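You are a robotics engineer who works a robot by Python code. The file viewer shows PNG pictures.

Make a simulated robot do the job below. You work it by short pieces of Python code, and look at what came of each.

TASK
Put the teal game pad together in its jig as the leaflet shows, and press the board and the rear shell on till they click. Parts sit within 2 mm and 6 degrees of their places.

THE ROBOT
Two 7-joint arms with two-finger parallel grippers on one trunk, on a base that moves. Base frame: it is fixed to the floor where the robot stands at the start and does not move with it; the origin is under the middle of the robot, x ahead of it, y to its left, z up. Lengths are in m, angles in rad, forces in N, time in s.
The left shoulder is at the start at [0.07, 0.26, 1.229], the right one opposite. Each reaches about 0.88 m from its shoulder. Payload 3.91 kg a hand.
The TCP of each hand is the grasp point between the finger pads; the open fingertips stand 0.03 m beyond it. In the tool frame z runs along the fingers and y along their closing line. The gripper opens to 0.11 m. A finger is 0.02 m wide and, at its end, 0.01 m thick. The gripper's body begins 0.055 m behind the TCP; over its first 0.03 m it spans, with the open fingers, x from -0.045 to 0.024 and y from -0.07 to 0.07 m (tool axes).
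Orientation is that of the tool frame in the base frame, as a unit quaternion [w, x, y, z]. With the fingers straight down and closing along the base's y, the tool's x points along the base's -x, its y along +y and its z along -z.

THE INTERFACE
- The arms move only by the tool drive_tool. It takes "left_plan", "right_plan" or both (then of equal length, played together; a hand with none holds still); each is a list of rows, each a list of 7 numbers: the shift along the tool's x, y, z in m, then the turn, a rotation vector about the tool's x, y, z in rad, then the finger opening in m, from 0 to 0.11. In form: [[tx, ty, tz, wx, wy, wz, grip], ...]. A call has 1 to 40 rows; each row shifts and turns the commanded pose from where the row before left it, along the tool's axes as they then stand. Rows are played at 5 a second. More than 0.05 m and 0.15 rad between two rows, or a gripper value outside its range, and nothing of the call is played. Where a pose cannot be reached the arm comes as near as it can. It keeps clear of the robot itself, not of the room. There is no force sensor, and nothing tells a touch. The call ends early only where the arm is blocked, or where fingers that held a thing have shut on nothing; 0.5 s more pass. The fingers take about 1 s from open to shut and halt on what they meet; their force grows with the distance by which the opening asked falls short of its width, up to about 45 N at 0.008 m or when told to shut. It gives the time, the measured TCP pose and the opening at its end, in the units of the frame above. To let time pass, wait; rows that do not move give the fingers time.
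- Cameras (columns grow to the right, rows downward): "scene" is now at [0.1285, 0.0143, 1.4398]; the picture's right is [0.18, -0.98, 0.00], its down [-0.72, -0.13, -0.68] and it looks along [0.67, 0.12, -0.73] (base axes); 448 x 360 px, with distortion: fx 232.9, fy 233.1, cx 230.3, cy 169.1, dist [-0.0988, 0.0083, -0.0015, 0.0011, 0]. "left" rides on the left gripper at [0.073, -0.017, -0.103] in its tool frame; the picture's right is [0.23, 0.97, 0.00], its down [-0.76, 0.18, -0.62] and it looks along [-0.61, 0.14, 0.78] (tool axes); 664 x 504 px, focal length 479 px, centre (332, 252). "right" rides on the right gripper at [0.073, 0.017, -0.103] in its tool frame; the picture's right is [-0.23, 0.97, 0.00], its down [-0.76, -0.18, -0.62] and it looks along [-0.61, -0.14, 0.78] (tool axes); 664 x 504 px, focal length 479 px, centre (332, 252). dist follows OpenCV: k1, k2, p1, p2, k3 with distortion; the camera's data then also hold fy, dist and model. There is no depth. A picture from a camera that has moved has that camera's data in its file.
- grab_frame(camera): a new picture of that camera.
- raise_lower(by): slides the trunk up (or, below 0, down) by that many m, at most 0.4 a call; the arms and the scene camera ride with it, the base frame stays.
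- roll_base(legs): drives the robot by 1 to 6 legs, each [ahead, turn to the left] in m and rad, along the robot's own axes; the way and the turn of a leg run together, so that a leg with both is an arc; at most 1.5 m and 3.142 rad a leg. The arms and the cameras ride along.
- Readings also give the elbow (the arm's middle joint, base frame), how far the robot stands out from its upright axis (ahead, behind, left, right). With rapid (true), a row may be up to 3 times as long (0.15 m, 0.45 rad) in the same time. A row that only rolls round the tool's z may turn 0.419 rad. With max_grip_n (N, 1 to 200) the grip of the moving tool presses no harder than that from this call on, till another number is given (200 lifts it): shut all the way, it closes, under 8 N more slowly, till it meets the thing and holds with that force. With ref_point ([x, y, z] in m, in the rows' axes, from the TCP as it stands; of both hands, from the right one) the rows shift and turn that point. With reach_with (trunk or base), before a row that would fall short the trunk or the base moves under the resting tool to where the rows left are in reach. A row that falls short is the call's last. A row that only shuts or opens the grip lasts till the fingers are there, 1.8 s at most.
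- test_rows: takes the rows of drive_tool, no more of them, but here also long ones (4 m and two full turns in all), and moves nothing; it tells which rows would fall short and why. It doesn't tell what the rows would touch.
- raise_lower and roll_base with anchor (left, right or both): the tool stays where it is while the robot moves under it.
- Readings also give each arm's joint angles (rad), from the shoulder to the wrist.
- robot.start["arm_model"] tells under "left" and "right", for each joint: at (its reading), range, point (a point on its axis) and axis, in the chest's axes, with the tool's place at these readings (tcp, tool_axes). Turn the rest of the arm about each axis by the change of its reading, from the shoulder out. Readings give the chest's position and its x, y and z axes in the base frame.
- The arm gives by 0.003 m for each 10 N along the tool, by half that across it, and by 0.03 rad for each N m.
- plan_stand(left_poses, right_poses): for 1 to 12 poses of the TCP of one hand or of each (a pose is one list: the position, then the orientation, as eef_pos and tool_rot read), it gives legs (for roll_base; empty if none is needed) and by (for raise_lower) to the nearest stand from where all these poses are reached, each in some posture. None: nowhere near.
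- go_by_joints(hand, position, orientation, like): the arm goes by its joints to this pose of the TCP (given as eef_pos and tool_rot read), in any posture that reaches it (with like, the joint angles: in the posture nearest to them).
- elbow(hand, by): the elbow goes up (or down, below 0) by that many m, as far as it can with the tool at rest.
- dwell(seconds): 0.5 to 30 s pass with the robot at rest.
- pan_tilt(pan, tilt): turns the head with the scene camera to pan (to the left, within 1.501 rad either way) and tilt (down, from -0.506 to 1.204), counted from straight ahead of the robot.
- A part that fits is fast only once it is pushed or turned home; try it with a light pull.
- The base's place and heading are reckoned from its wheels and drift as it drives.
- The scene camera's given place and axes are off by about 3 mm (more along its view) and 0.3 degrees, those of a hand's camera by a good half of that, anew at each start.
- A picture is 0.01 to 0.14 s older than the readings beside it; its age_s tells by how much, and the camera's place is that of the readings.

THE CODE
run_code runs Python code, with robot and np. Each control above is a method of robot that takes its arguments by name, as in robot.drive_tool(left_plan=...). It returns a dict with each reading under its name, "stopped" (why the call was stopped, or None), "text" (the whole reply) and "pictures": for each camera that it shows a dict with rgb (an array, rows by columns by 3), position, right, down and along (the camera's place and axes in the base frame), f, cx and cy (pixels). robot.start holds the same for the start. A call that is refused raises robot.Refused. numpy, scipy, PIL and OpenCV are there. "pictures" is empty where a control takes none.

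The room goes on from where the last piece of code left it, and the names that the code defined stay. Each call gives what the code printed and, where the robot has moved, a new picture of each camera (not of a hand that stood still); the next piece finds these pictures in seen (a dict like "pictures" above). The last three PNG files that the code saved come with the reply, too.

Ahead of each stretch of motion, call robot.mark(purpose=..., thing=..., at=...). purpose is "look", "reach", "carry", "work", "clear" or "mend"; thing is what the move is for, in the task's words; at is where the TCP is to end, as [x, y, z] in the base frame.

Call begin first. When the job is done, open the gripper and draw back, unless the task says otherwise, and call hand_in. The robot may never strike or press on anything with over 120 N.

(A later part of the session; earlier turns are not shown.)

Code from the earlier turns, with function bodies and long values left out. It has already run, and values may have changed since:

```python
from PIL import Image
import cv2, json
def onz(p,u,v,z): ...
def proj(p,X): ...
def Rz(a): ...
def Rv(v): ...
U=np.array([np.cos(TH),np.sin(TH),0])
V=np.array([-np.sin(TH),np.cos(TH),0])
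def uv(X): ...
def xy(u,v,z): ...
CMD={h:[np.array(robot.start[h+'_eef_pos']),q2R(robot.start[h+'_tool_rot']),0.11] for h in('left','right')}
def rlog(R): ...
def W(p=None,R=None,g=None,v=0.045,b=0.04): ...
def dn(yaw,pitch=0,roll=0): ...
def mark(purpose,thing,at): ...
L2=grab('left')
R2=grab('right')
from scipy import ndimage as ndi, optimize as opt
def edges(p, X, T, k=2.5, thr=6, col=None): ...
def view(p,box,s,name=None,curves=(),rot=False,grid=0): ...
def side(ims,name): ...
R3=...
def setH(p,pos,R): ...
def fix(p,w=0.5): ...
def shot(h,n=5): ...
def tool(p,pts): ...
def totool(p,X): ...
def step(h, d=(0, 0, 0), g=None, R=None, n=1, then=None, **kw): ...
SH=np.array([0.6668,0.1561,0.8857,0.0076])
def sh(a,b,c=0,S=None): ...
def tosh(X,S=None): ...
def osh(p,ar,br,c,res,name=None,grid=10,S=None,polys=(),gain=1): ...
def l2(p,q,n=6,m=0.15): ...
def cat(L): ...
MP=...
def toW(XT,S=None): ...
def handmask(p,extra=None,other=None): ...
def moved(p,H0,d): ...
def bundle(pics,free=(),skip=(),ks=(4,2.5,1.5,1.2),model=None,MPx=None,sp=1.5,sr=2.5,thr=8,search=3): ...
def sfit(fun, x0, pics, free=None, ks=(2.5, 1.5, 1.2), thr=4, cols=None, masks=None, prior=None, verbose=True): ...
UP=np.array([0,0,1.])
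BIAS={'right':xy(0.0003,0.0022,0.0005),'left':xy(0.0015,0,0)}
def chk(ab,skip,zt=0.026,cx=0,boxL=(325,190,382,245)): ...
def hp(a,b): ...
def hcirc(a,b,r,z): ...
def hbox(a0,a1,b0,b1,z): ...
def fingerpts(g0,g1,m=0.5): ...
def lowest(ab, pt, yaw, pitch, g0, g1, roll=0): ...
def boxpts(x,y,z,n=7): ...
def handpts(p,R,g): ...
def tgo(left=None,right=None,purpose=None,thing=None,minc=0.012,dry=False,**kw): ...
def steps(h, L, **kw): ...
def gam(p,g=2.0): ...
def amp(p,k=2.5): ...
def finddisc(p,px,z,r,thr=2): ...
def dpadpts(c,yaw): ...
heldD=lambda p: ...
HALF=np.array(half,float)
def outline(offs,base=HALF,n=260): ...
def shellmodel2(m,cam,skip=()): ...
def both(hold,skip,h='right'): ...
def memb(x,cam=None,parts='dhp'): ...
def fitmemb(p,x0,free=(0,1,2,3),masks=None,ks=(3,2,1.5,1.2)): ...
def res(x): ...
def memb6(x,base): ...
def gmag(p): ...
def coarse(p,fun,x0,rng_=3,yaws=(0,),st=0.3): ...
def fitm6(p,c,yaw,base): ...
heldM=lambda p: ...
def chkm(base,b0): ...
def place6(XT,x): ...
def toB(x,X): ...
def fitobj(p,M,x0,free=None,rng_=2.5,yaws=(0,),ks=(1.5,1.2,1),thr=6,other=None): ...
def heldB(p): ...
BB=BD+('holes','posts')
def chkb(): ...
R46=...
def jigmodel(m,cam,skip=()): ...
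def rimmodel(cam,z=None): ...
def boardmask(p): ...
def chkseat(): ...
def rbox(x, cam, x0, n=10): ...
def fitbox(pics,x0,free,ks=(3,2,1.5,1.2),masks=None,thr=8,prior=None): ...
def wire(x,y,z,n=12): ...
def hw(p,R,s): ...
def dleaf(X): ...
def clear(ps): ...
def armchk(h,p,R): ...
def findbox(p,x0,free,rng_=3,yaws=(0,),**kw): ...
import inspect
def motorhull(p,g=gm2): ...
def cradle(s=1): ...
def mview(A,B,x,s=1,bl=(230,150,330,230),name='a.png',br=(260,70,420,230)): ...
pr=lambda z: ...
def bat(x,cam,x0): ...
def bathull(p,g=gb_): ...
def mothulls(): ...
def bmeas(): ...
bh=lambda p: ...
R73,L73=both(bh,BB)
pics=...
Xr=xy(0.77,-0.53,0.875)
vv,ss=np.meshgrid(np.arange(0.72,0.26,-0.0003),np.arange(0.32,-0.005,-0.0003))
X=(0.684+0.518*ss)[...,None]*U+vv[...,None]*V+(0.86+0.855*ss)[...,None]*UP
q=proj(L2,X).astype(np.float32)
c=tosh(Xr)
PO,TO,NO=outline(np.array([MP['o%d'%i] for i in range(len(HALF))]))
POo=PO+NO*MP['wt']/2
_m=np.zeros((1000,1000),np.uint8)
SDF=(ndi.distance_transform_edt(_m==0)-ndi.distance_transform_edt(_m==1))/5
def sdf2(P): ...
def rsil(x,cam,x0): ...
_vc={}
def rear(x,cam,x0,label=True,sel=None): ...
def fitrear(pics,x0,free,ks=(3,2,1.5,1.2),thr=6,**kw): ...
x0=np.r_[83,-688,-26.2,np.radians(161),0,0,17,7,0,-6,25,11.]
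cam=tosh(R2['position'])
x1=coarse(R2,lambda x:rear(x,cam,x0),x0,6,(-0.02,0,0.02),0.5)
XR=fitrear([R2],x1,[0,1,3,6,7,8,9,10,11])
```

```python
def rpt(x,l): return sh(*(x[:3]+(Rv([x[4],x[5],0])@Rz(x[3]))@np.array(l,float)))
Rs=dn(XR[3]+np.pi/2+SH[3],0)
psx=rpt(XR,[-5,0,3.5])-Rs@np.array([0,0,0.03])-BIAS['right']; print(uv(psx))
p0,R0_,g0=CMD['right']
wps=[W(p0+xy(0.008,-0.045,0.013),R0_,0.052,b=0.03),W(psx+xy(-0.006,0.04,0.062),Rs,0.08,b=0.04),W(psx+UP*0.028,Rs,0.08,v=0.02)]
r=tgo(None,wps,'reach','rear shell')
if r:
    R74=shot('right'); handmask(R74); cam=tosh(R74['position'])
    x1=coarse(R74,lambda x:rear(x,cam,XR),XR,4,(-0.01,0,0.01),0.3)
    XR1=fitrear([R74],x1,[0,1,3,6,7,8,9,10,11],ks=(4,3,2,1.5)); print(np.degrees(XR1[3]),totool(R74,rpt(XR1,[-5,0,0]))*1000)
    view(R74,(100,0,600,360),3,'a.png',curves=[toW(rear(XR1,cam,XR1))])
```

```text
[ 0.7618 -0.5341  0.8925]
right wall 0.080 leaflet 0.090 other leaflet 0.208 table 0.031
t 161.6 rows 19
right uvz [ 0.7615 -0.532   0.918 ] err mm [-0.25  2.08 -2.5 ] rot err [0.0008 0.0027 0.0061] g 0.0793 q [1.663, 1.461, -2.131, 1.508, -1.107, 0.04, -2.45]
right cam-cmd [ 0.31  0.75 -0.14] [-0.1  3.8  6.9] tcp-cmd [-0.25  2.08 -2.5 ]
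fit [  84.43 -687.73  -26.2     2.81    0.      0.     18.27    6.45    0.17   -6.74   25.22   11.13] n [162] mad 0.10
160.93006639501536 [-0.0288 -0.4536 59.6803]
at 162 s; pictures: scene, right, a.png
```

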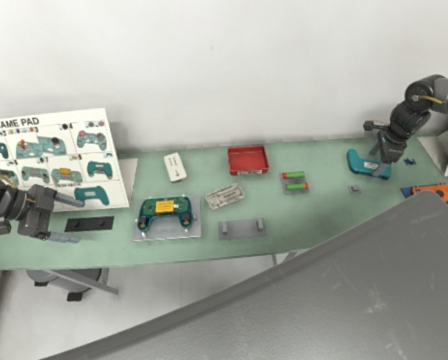

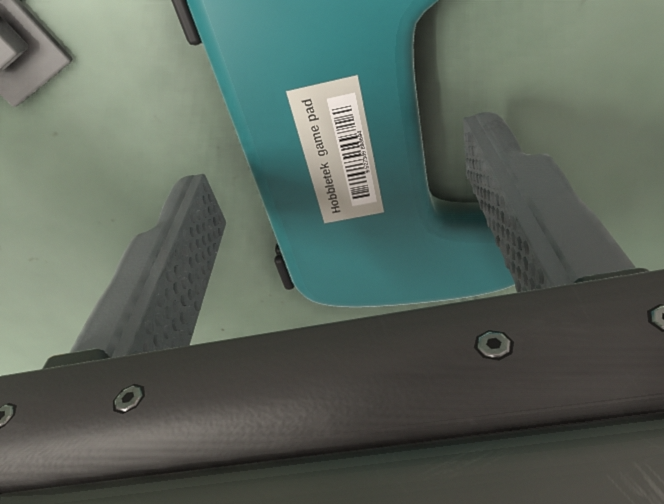

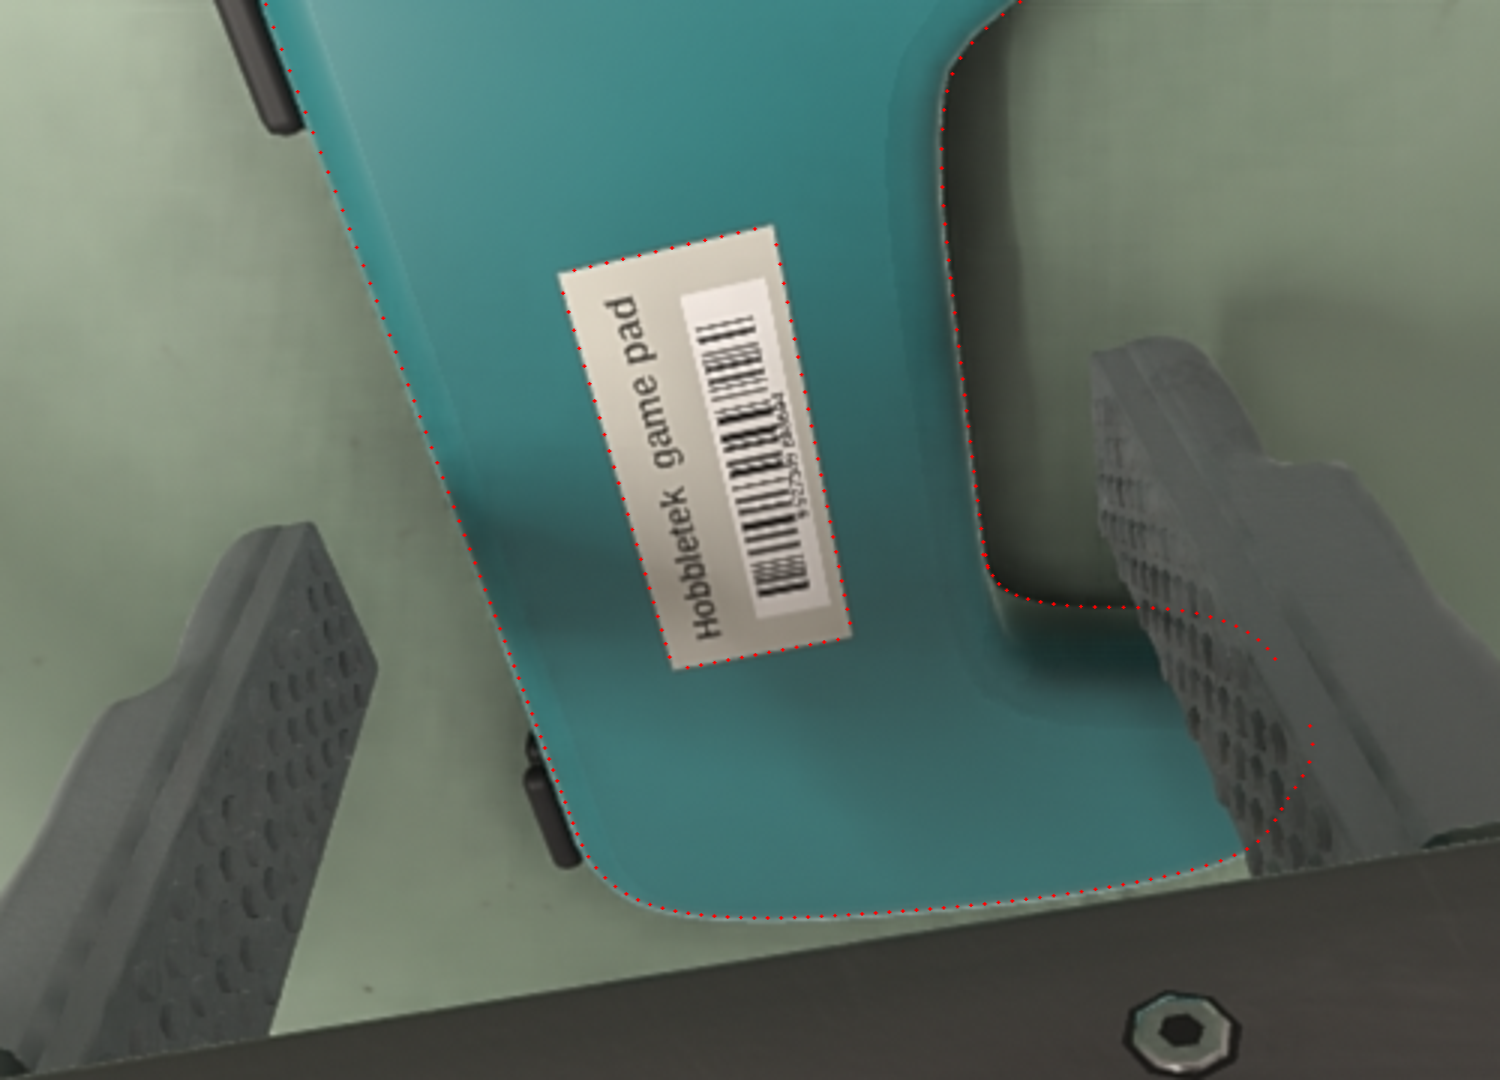

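```python
d=rpt(XR1,[-5,0,0])-tool(R74,[0.0,0,0.034])[0]; print(uv(d))
mark('reach','rear shell',CMD['right'][0]+d)
step('right',uv(d),g=0.072,n=2,then=0.0,max_grip_n=35)
R75=shot('right'); handmask(R75); cam=tosh(R75['position'])
x1=coarse(R75,lambda x:rear(x,cam,XR1),XR1,3,(-0.01,0,0.01),0.3)
XR2=fitrear([R75],x1,[0,1,2,3,4,5],ks=(4,3,2,1.5)); print(np.degrees(XR2[3:6]),totool(R75,rpt(XR2,[-5,0,0]))*1000)
view(R75,(100,0,600,360),3,'a.png',curves=[toW(rear(XR2,cam,XR2))])
```

```text
[-0.0005  0.0001 -0.0257]
t 163.5
right uvz [ 0.7614 -0.5306  0.8936] err mm [ 0.09  3.43 -1.22] rot err [-0.0017 -0.001  -0.0024] g 0.0589 q [1.585, 1.431, -2.152, 1.485, -1.004, 0.047, -2.429]
right cam-cmd [0.7  1.87 0.09] [ 0.1 -2.  -2.8] tcp-cmd [ 0.09  3.43 -1.22]
fit [  84.85 -686.77  -25.62    2.81    0.      0.01   18.27    6.45    0.17   -6.74   25.22   11.13] n [104] mad 0.09
[160.8544   0.0991   0.3008] [-0.2633 -0.0361 34.206 ]
at 164 s; pictures: scene, right, a.png
```

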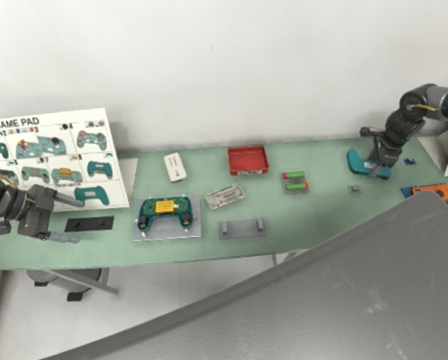

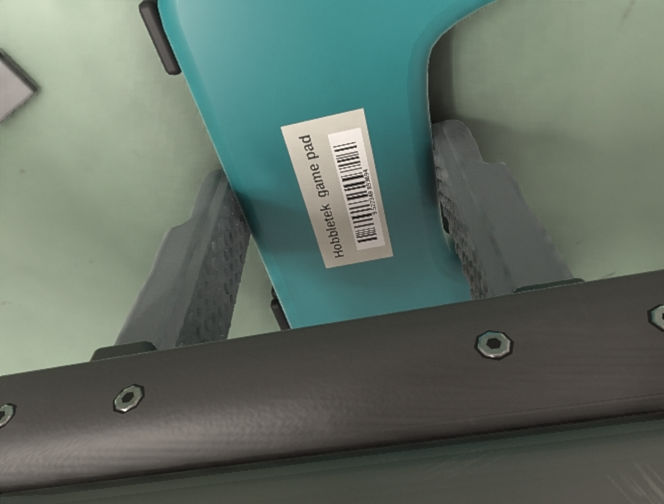

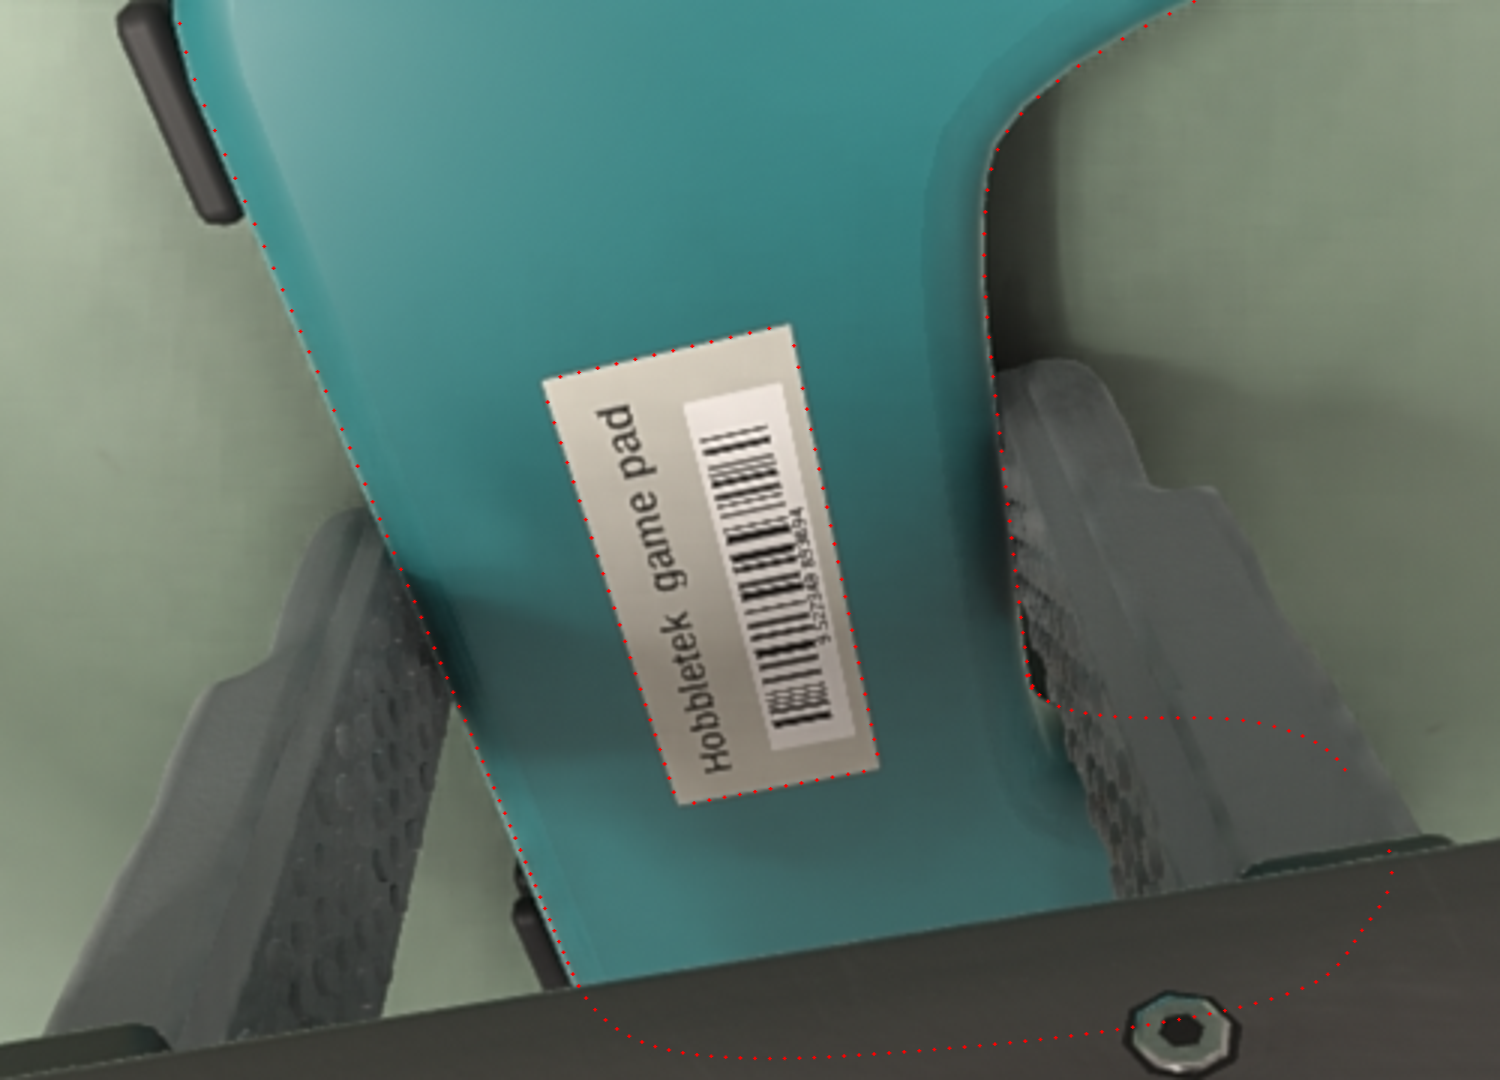

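```python
p0,R0_,g0=CMD['right']
gr_=np.array([-0.0003,0,0.0342])
Rs2=dn(np.pi/2+SH[3],0)
tg=sh(-5,0,25)-Rs2@gr_-BIAS['right']
wps=[W(p0+xy(-0.002,0.004,0.055),R0_,0.0,b=0.025),W(xy(0.715,-0.2,0.975),dn(np.radians(170),0.0),0.0,b=0.12),W(tg+xy(0.001,-0.012,0.026),Rs2,0.0,b=0.02),W(tg,Rs2,0.0,v=0.015)]
r=tgo(None,wps,'carry','rear shell')
def rearpose(p):
    P_,R_=p['H']; P0_,R0h=R75['H']; Rsh=np.array([sh(1,0,0)-sh(0,0,0),sh(0,1,0)-sh(0,0,0),sh(0,0,1)-sh(0,0,0)]).T*1000
    o=tosh(P_+R_@R0h.T@(rpt(XR2,[0,0,0])-P0_)); Rm=Rsh.T@R_@R0h.T@Rsh@Rv([XR2[4],XR2[5],0])@Rz(XR2[3])
    yaw=np.arctan2(Rm[1,0],Rm[0,0]); t=rlog(Rm@Rz(-yaw)); return np.r_[o,yaw,t[0],t[1],XR2[6:]]
def rearmask(p,x):
    m=np.zeros(p['rgb'].shape[:2],np.uint8)
    for z in np.linspace(-0.5,x[6],14):
        X=place6((np.c_[POo+NO*(0.7 if z<14 else -1),np.full(len(POo),z)],np.zeros((len(POo),3))),x)[0]
        cv2.fillPoly(m,[np.clip(proj(p,sh(*X.T)),-3000,3000).astype(np.int32)],1)
    p['mask']&=cv2.dilate(m,np.ones((3,3),np.uint8))==0
if r:
    R76=shot('right'); L76=shot('left'); x=rearpose(R76); print(x)
    side([view(R76,(100,0,600,360),1.7,curves=[toW(rear(x,tosh(R76['position']),x))]),view(L76,(200,150,395,290),4.5,rot=True,curves=[toW(rear(x,tosh(L76['position']),x))])],'a.png')
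```

```text
right wall 0.067 leaflet 0.083 other leaflet 0.210 table 0.022
t 168.8 rows 25
right uvz [0.6622 0.1548 0.9457] err mm [0.73 1.23 1.3 ] rot err [ 0.0031  0.0025 -0.0014] g 0.0589 q [1.597, -0.098, -1.937, 1.539, -1.201, 0.038, 1.95]
right cam-cmd [0.99 3.52 3.1 ] [ 1.8  1.4 -1.2] tcp-cmd [0.73 1.23 1.3 ]
left cam-cmd [-1.08 -0.29  1.11] [0.1 2.2 2.9] tcp-cmd [-0.03 -0.57  0.85]
[ 0.5296  0.2259 26.7234  0.0019  0.0022 -0.0053 18.2727  6.4504  0.1722 -6.7435 25.2187 11.1341]
at 169 s; pictures: scene, right, a.png
```

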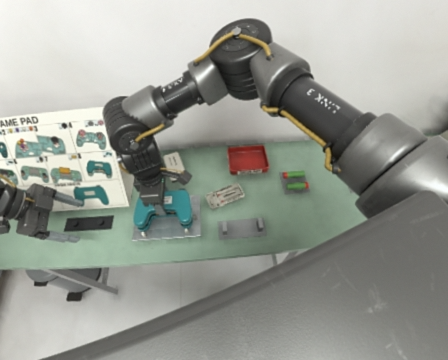

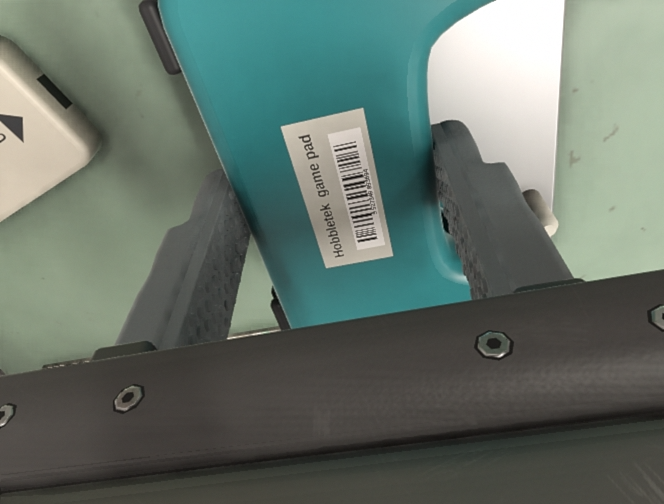

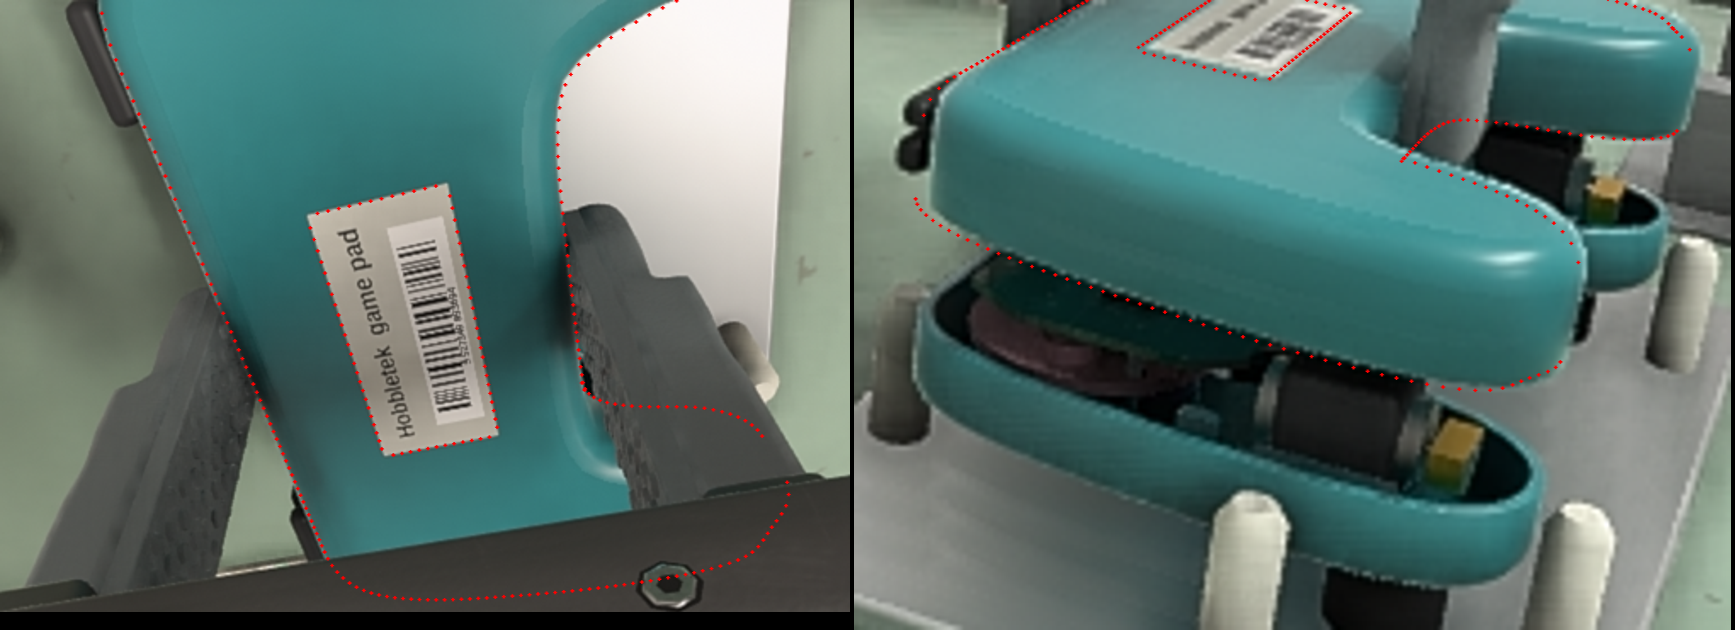

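```python
def shift(A,B,box):
    x0,y0,x1,y1=box; a=cv2.cvtColor(A['rgb'],cv2.COLOR_RGB2GRAY).astype(np.float32); b=cv2.cvtColor(B['rgb'],cv2.COLOR_RGB2GRAY).astype(np.float32)
    w=np.array([[1,0,x0],[0,1,y0]],np.float32); cc,w=cv2.findTransformECC(a[y0:y1,x0:x1],b,w,cv2.MOTION_TRANSLATION,(3,100,1e-6),None,3); return np.round(w[:,2]-[x0,y0],2),round(cc,3)
print(shift(L73,L76,(220,90,330,160)),shift(L73,L76,(340,10,470,85)))
setH(L76,*L73['H']); handmask(L76,None,R76)
x=rearpose(R76); camL=tosh(L76['position'])
x1=coarse(L76,lambda y:rear(y,camL,x),x,2,(0,),0.25)
xL=fitrear([L76],x1,[0,1,2,3,4,5]); print(np.degrees(xL[3:6]))
xL2=fitrear([L76],xL,[0,1,2,3,4,5,6,7,8]); print(np.degrees(xL2[3:6]))
view(L76,(200,150,395,315),7,'a.png',rot=True,curves=[toW(rear(xL2,camL,xL2)),toW(rimmodel(camL))])
for k,p in pics.items():
    if k[0]=='R' and np.linalg.norm(p['position']-R76['position'])<0.05 and p['along']@R76['along']>0.97: print(k,np.round(tosh(p['position']),1))
print(tosh(R76['position']))
```

```text
(array([ 0.17, -0.47]), 0.997) (array([ 0.25, -0.65]), 0.999)
fit [-0.24  4.25 27.86  0.01  0.01 -0.   18.27  6.45  0.17 -6.74 25.22 11.13] n [126] mad 0.28
[ 0.4472  0.3767 -0.1178]
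fit [ 1.53 -3.28 24.87  0.   -0.    0.   19.34  6.13  0.31 -6.74 25.22 11.13] n [125] mad 0.11
[ 0.1429 -0.0301  0.0136]
R46 [-20.1 -72.2 162. ]
R47 [-21.7 -72.5 151.5]
R48 [-21.3 -72.7 145.7]
R49 [-20.1 -72.7 145.1]
R50 [-20.1 -72.7 144.8]
R51 [-21.5 -73.1 146.7]
R52 [-21.3 -72.6 145.6]
R53 [-21.7 -73.3 146.5]
R54 [-21.  -72.9 146.2]
R55 [-20.5 -72.6 146.8]
[-20.4324 -73.6633 164.4539]
at 169 s; pictures: a.png
```

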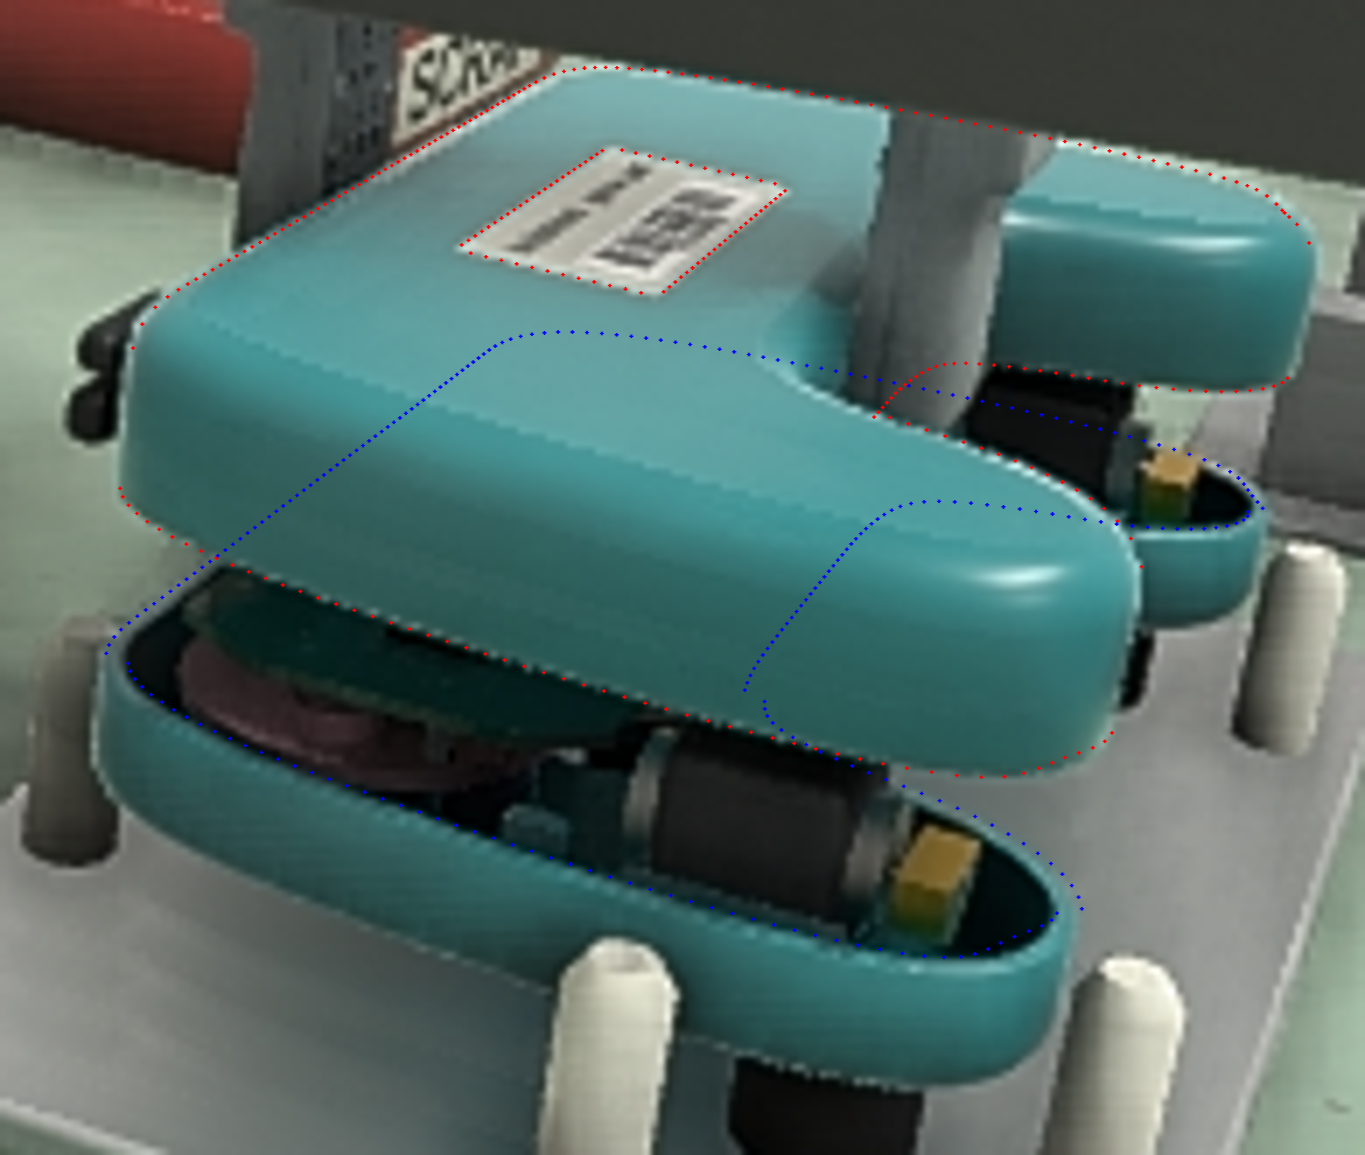

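```python
side([view(R46,(0,0,664,400),1.3,grid=50),view(R76,(0,0,664,400),1.3,grid=50)],'a.png')
handmask(L76,None,R76); rearmask(L76,xL2); bundle([L76],skip=BB,model=shellmodel2,search=1)
handmask(L76,None,R76); camL=tosh(L76['position'])
xL2=fitrear([L76],xL2,[0,1,2,3,4,5,6,7,8]); print(np.degrees(xL2[3:6]))
for b in(-1,0,1):
    y=xL2.copy(); y[2]+=(b-y[1])*0.45; y[0]-=(b-y[1])*0.3; y[1]=b; fitrear([L76],y,[0,2,3,4,5,6,7,8])
view(L76,(200,150,395,315),7,'b.png',rot=True,curves=[toW(rear(xL2,camL,xL2)),toW(rimmodel(camL)),toW(jigmodel(MP,camL))])
```

```text
left d [ 1.52  0.68 -0.62] [-1.7  0.2 -0.2] n 139 tip in shell [-63.84 208.09  69.44]
med 0.42 {}
fit [ 1.79 -4.61 24.64  0.   -0.    0.   19.29  6.12  0.41 -6.74 25.22 11.13] n [125] mad 0.11
[ 0.0697 -0.0521  0.0193]
fit [ 0.72 -1.   25.67  0.    0.    0.   19.33  5.55 -0.35 -6.74 25.22 11.13] n [127] mad 0.11
fit [ 0.39  0.   25.99 -0.    0.    0.   19.3   5.38 -0.52 -6.74 25.22 11.13] n [127] mad 0.11
fit [ 0.12  1.   26.28 -0.    0.    0.   19.3   5.34 -0.7  -6.74 25.22 11.13] n [127] mad 0.13
at 169 s; pictures: a.png, b.png
```

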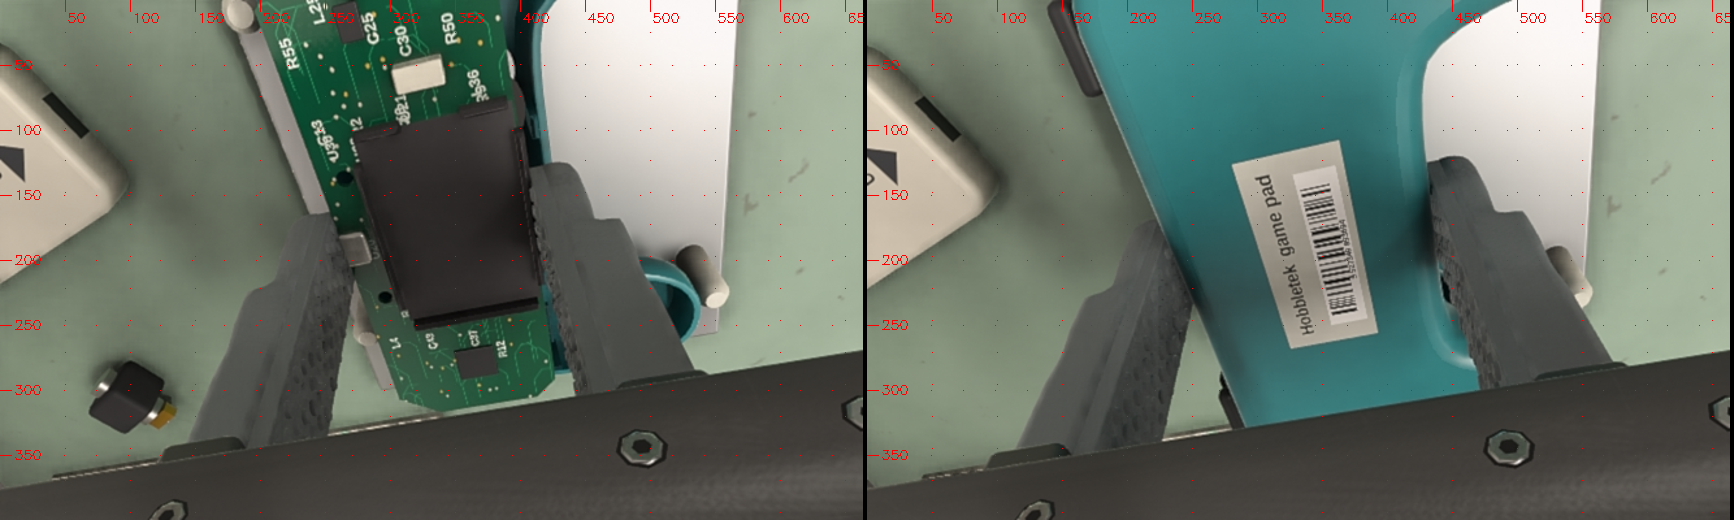

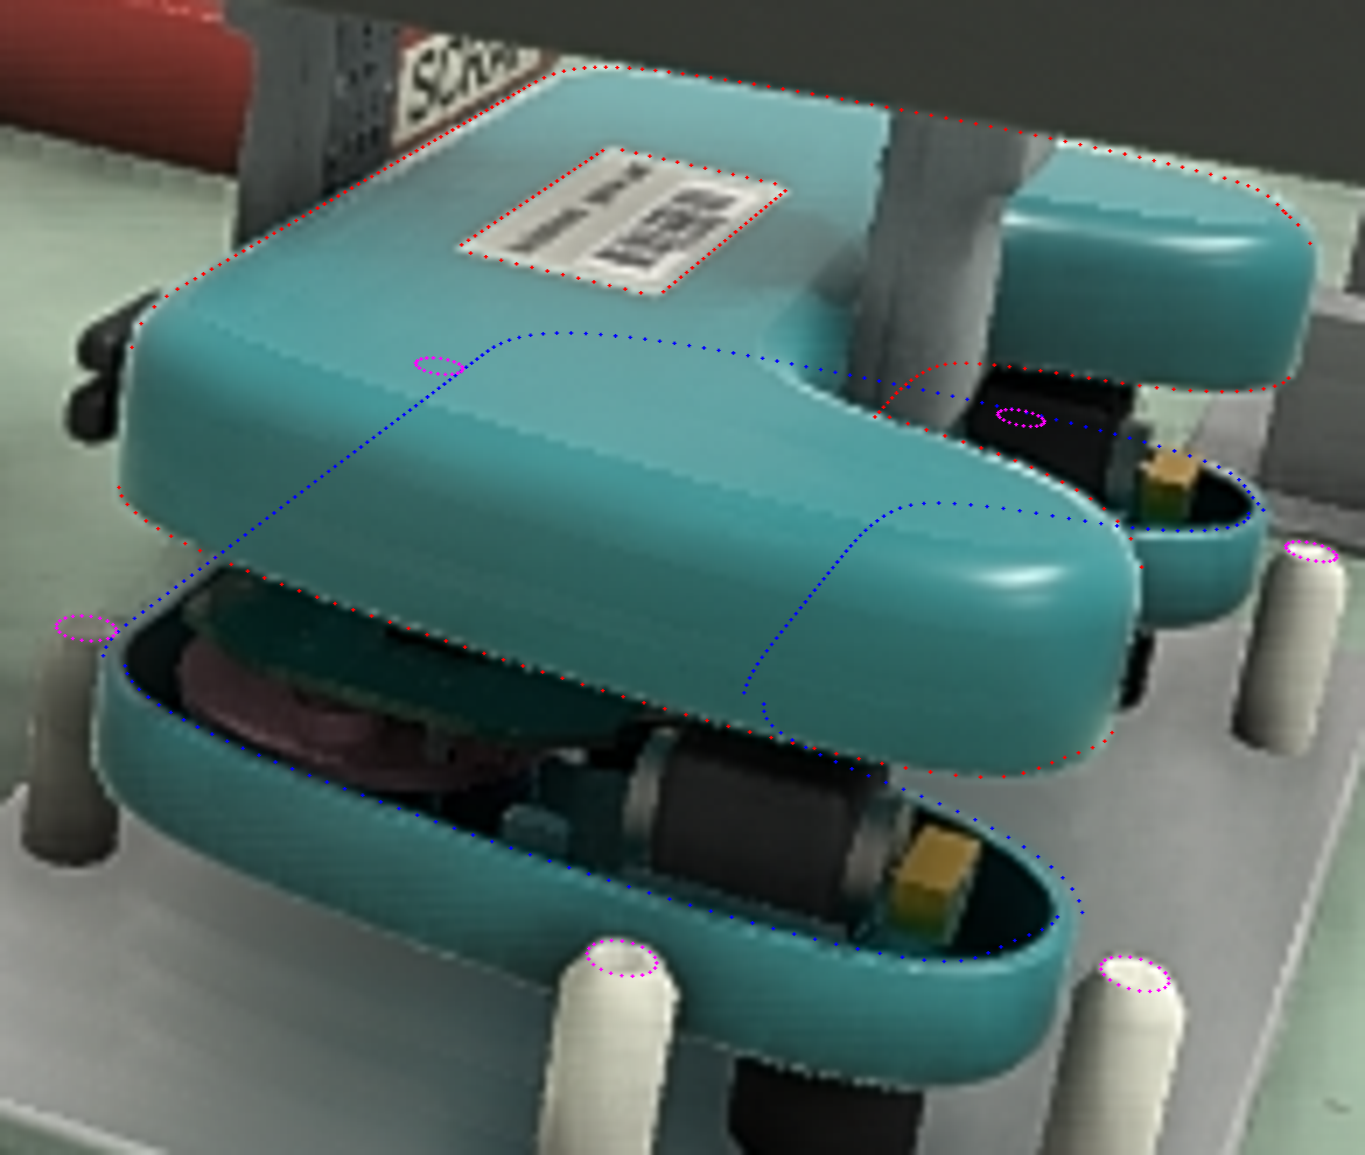

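```python
PATCH=[((28,66,72,112),0.869),((2,108,26,146),0.877),((568,145,590,170),0.8595),((600,118,626,143),0.8595),((608,205,632,224),0.8595),((553,20,572,60),0.8635),((548,120,566,160),0.8635),((551,214,564,234),0.888),((528,184,546,198),0.866)]
def gray(p):
    if 'gr' not in p: p['gr']=ndi.gaussian_filter(p['rgb'].astype(float).mean(2),0.9)
    return p['gr']
def locpatch(p,ref=R46,PATCH=PATCH,sr=2.5,sp=1.5,base=True):
    if base: fix(p)
    H0=p['H']; D=[]
    for (x0,y0,x1,y1),z in PATCH:
        q=np.array([(x,y) for x in range(x0,x1) for y in range(y0,y1)]); X=np.array([onz(ref,x,y,z) for x,y in q]); I=gray(ref)[q[:,1],q[:,0]]
        Bm=np.c_[np.ones(len(q)),q-q.mean(0)]; Pj=np.linalg.pinv(Bm); I=I-Bm@(Pj@I); I/=np.linalg.norm(I)
        a=proj(p,X); best=(-1,None)
        def ncc(d):
            J=ndi.map_coordinates(gray(p),[a[:,1]+d[1],a[:,0]+d[0]],order=1,mode='nearest'); J=J-Bm@(Pj@J); return J@I/np.linalg.norm(J)
        G=[(dx,dy) for dx in range(-5,6) for dy in range(-5,6)]; line=abs(z-0.8635)<1e-6
        if line: G=[(dx,0) for dx in range(-5,6)]
        d=max(G,key=ncc); s=opt.minimize(lambda d:-ncc(d*np.array([1,0 if line else 1])),np.array(d,float)+0.1,method='Nelder-Mead',options=dict(initial_simplex=np.array(d)+np.array([[0,0],[.5,0],[0,.5]]),xatol=0.01))
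        c=X.mean(0); 
        if -s.fun>0.85: D.append((c,proj(p,c)+s.x,np.array([1,0 if line else 1])))
    def res(y):
        q=moved(p,H0,y); return np.concatenate([(proj(q,c)-e)*w/0.2 for c,e,w in D]+[y/np.r_[[sp]*3,[sr]*3]])
    s=opt.least_squares(res,np.zeros(6),loss='soft_l1'); setH(p,*moved(p,H0,s.x)['H'])
    print('patch n',len(D),'d',np.round(uv(s.x[:3]),2),np.round(uv(s.x[3:]),1),'res px',np.round(s.fun[:-6]*0.2,2),'tip',np.round(tosh(tool(p,[0,0,0.03])[0]),2))
locpatch(R76); print(rearpose(R76))
handmask(R76)
y=xL2.copy(); y[:3]=[0.5,0,26]; y[7]=5.6; y[8]=-0.3
XR3=fitrear([R76,L76],y,[0,1,2,3,4,5,6,7,8,9,10,11],ks=(4,3,2,1.5,1.2)); print(np.degrees(XR3[3:6]))
def rview(A,B,x):
    side([view(A,(130,0,580,340),1.5,curves=[toW(rear(x,tosh(A['position']),x))]),view(B,(200,150,395,315),5,rot=True,curves=[toW(rear(x,tosh(B['position']),x))])],'a.png')
rview(R76,L76,XR3)
```

```text
patch n 9 d [ 0.65 -0.22 -0.47] [ 0.5  0.9 -1.4] res px [ 0.09  0.01 -0.07 -0.01  0.1   0.03  0.07 -0.05 -0.04  0.02 -0.02 -0.   -0.01  0.   -0.03 -0.04 -0.09  0.05] tip [-3.88 -0.27 30.43]
[ 1.1492  0.0076 26.2496  0.0005  0.0027 -0.0044 18.2727  6.4504  0.1722 -6.7435 25.2187 11.1341]
fit [ 1.12 -0.39 26.07  0.    0.   -0.   19.    4.32 -0.37 -6.82 25.12 11.07] n [122, 123] mad 0.19
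[ 0.1999  0.1613 -0.2044]
at 169 s; pictures: a.png
```

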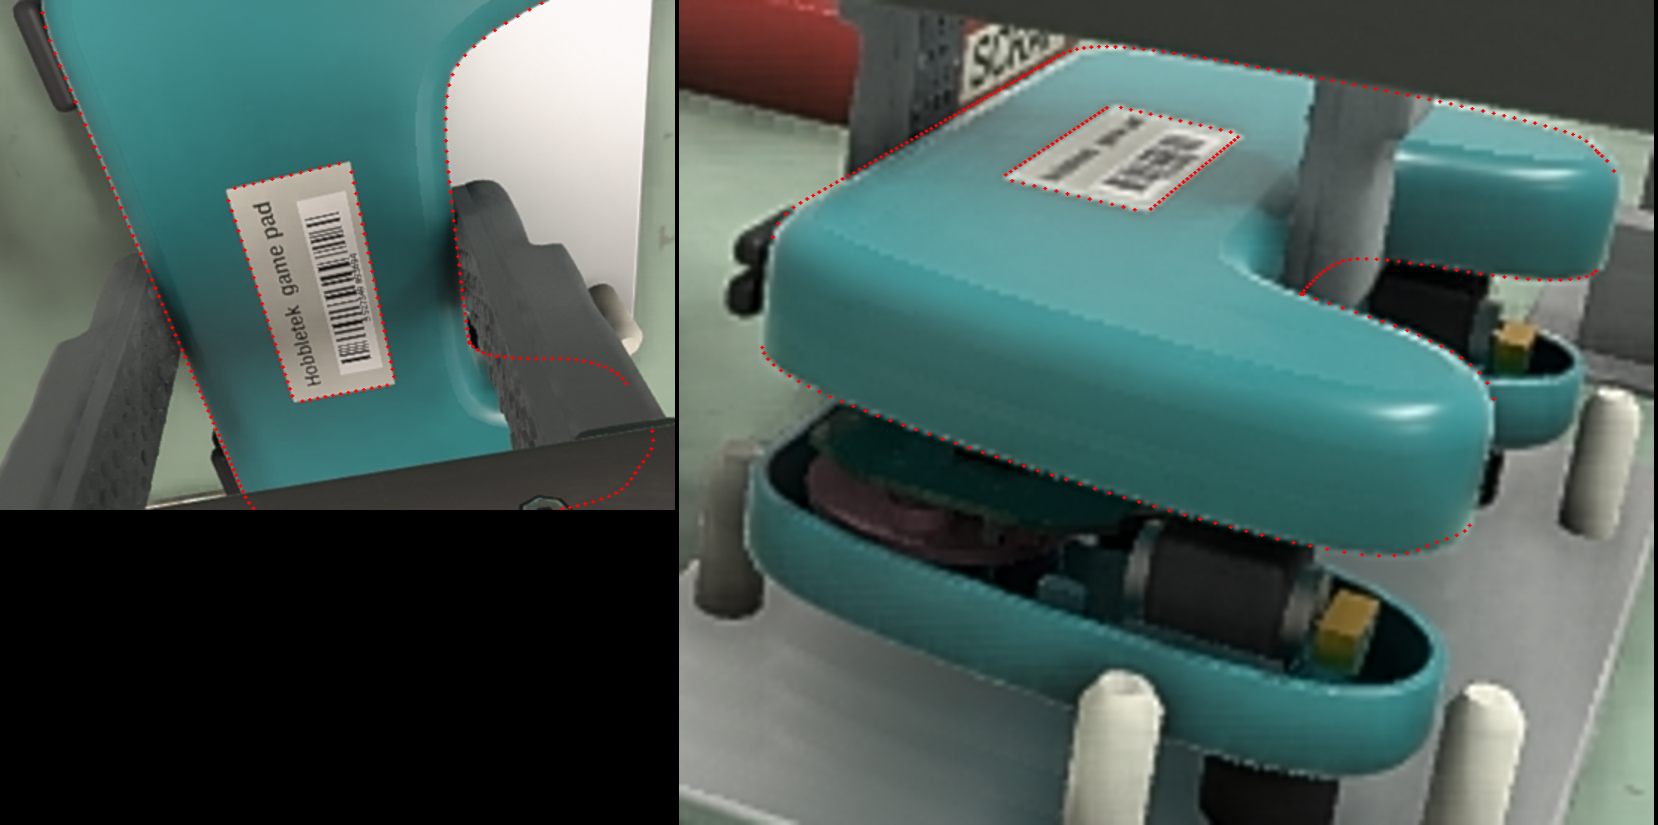

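```python
mark('carry','rear shell',CMD['right'][0]+xy(-0.0008,0.0002,-0.017))
steps('right',[(-0.8,0.2,-4.5),(0,0,-4.5),(0,0,-3.8)])
def rmeas(free=[0,1,2,3,4,5],x0=None,rim=True):
    A=shot('right'); B=shot('left'); locpatch(A); x=rearpose(A); print('from hand',np.round(x[:3],2),np.round(np.degrees(x[3:6]),2))
    x[6:]=XR3[6:]; x[:3]+=[0,-0.4,-0.2]
    if x0 is not None: x=np.array(x0,float)
    handmask(B,None,A); rearmask(B,x); bundle([B],skip=BB if rim else BB+('rim',),model=shellmodel2,search=1,sp=0.8)
    handmask(B,None,A); handmask(A)
    x=fitrear([A,B],x,free); print(np.degrees(x[3:6]))
    y=fitrear([B],x,[0,2,3,4,5]); print('left only',np.degrees(y[3:6]))
    rview(A,B,x); view(B,(200,150,395,300),7,'b.png',rot=True); return A,B,x
R77,L77,x77=rmeas()
```

```text
t 169.7
right uvz [0.6617 0.1562 0.9332] err mm [1.04 2.47 1.6 ] rot err [ 0.0047  0.0038 -0.0014] g 0.0589 q [1.573, -0.103, -1.951, 1.524, -1.189, 0.019, 1.937]
right cam-cmd [2.42 1.59 2.94] [2.1 1.  0.7] tcp-cmd [1.04 2.47 1.6 ]
left cam-cmd [-1.07 -0.21  0.83] [-0.2  2.3  2.8] tcp-cmd [-0.11 -0.45  0.65]
patch n 8 d [-0.12  1.13 -0.5 ] [-2.1  2.   0.8] res px [ 0.02  0.03  0.08 -0.04 -0.01 -0.11 -0.02  0.03  0.04 -0.    0.08 -0.   -0.29  0.14 -0.02 -0.04] tip [-4.61  0.89 17.67]
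from hand [ 0.41  1.18 13.48] [ 0.2   0.06 -0.17]
left d [ 1.09  1.1  -0.55] [-0.3 -2.1  0.8] n 110 tip in shell [-64.23 208.6   69.29]
med 0.45 {}
fit [ 0.43  0.85 13.31  0.01  0.   -0.01 19.    4.32 -0.37 -6.82 25.12 11.07] n [120, 172] mad 0.29
[ 0.3431  0.2406 -0.2955]
fit [-0.38  0.85 13.4  -0.    0.   -0.   19.    4.32 -0.37 -6.82 25.12 11.07] n [168] mad 0.11
left only [-0.2208  0.1752 -0.0387]
at 170 s; pictures: scene, right, a.png, b.png
```

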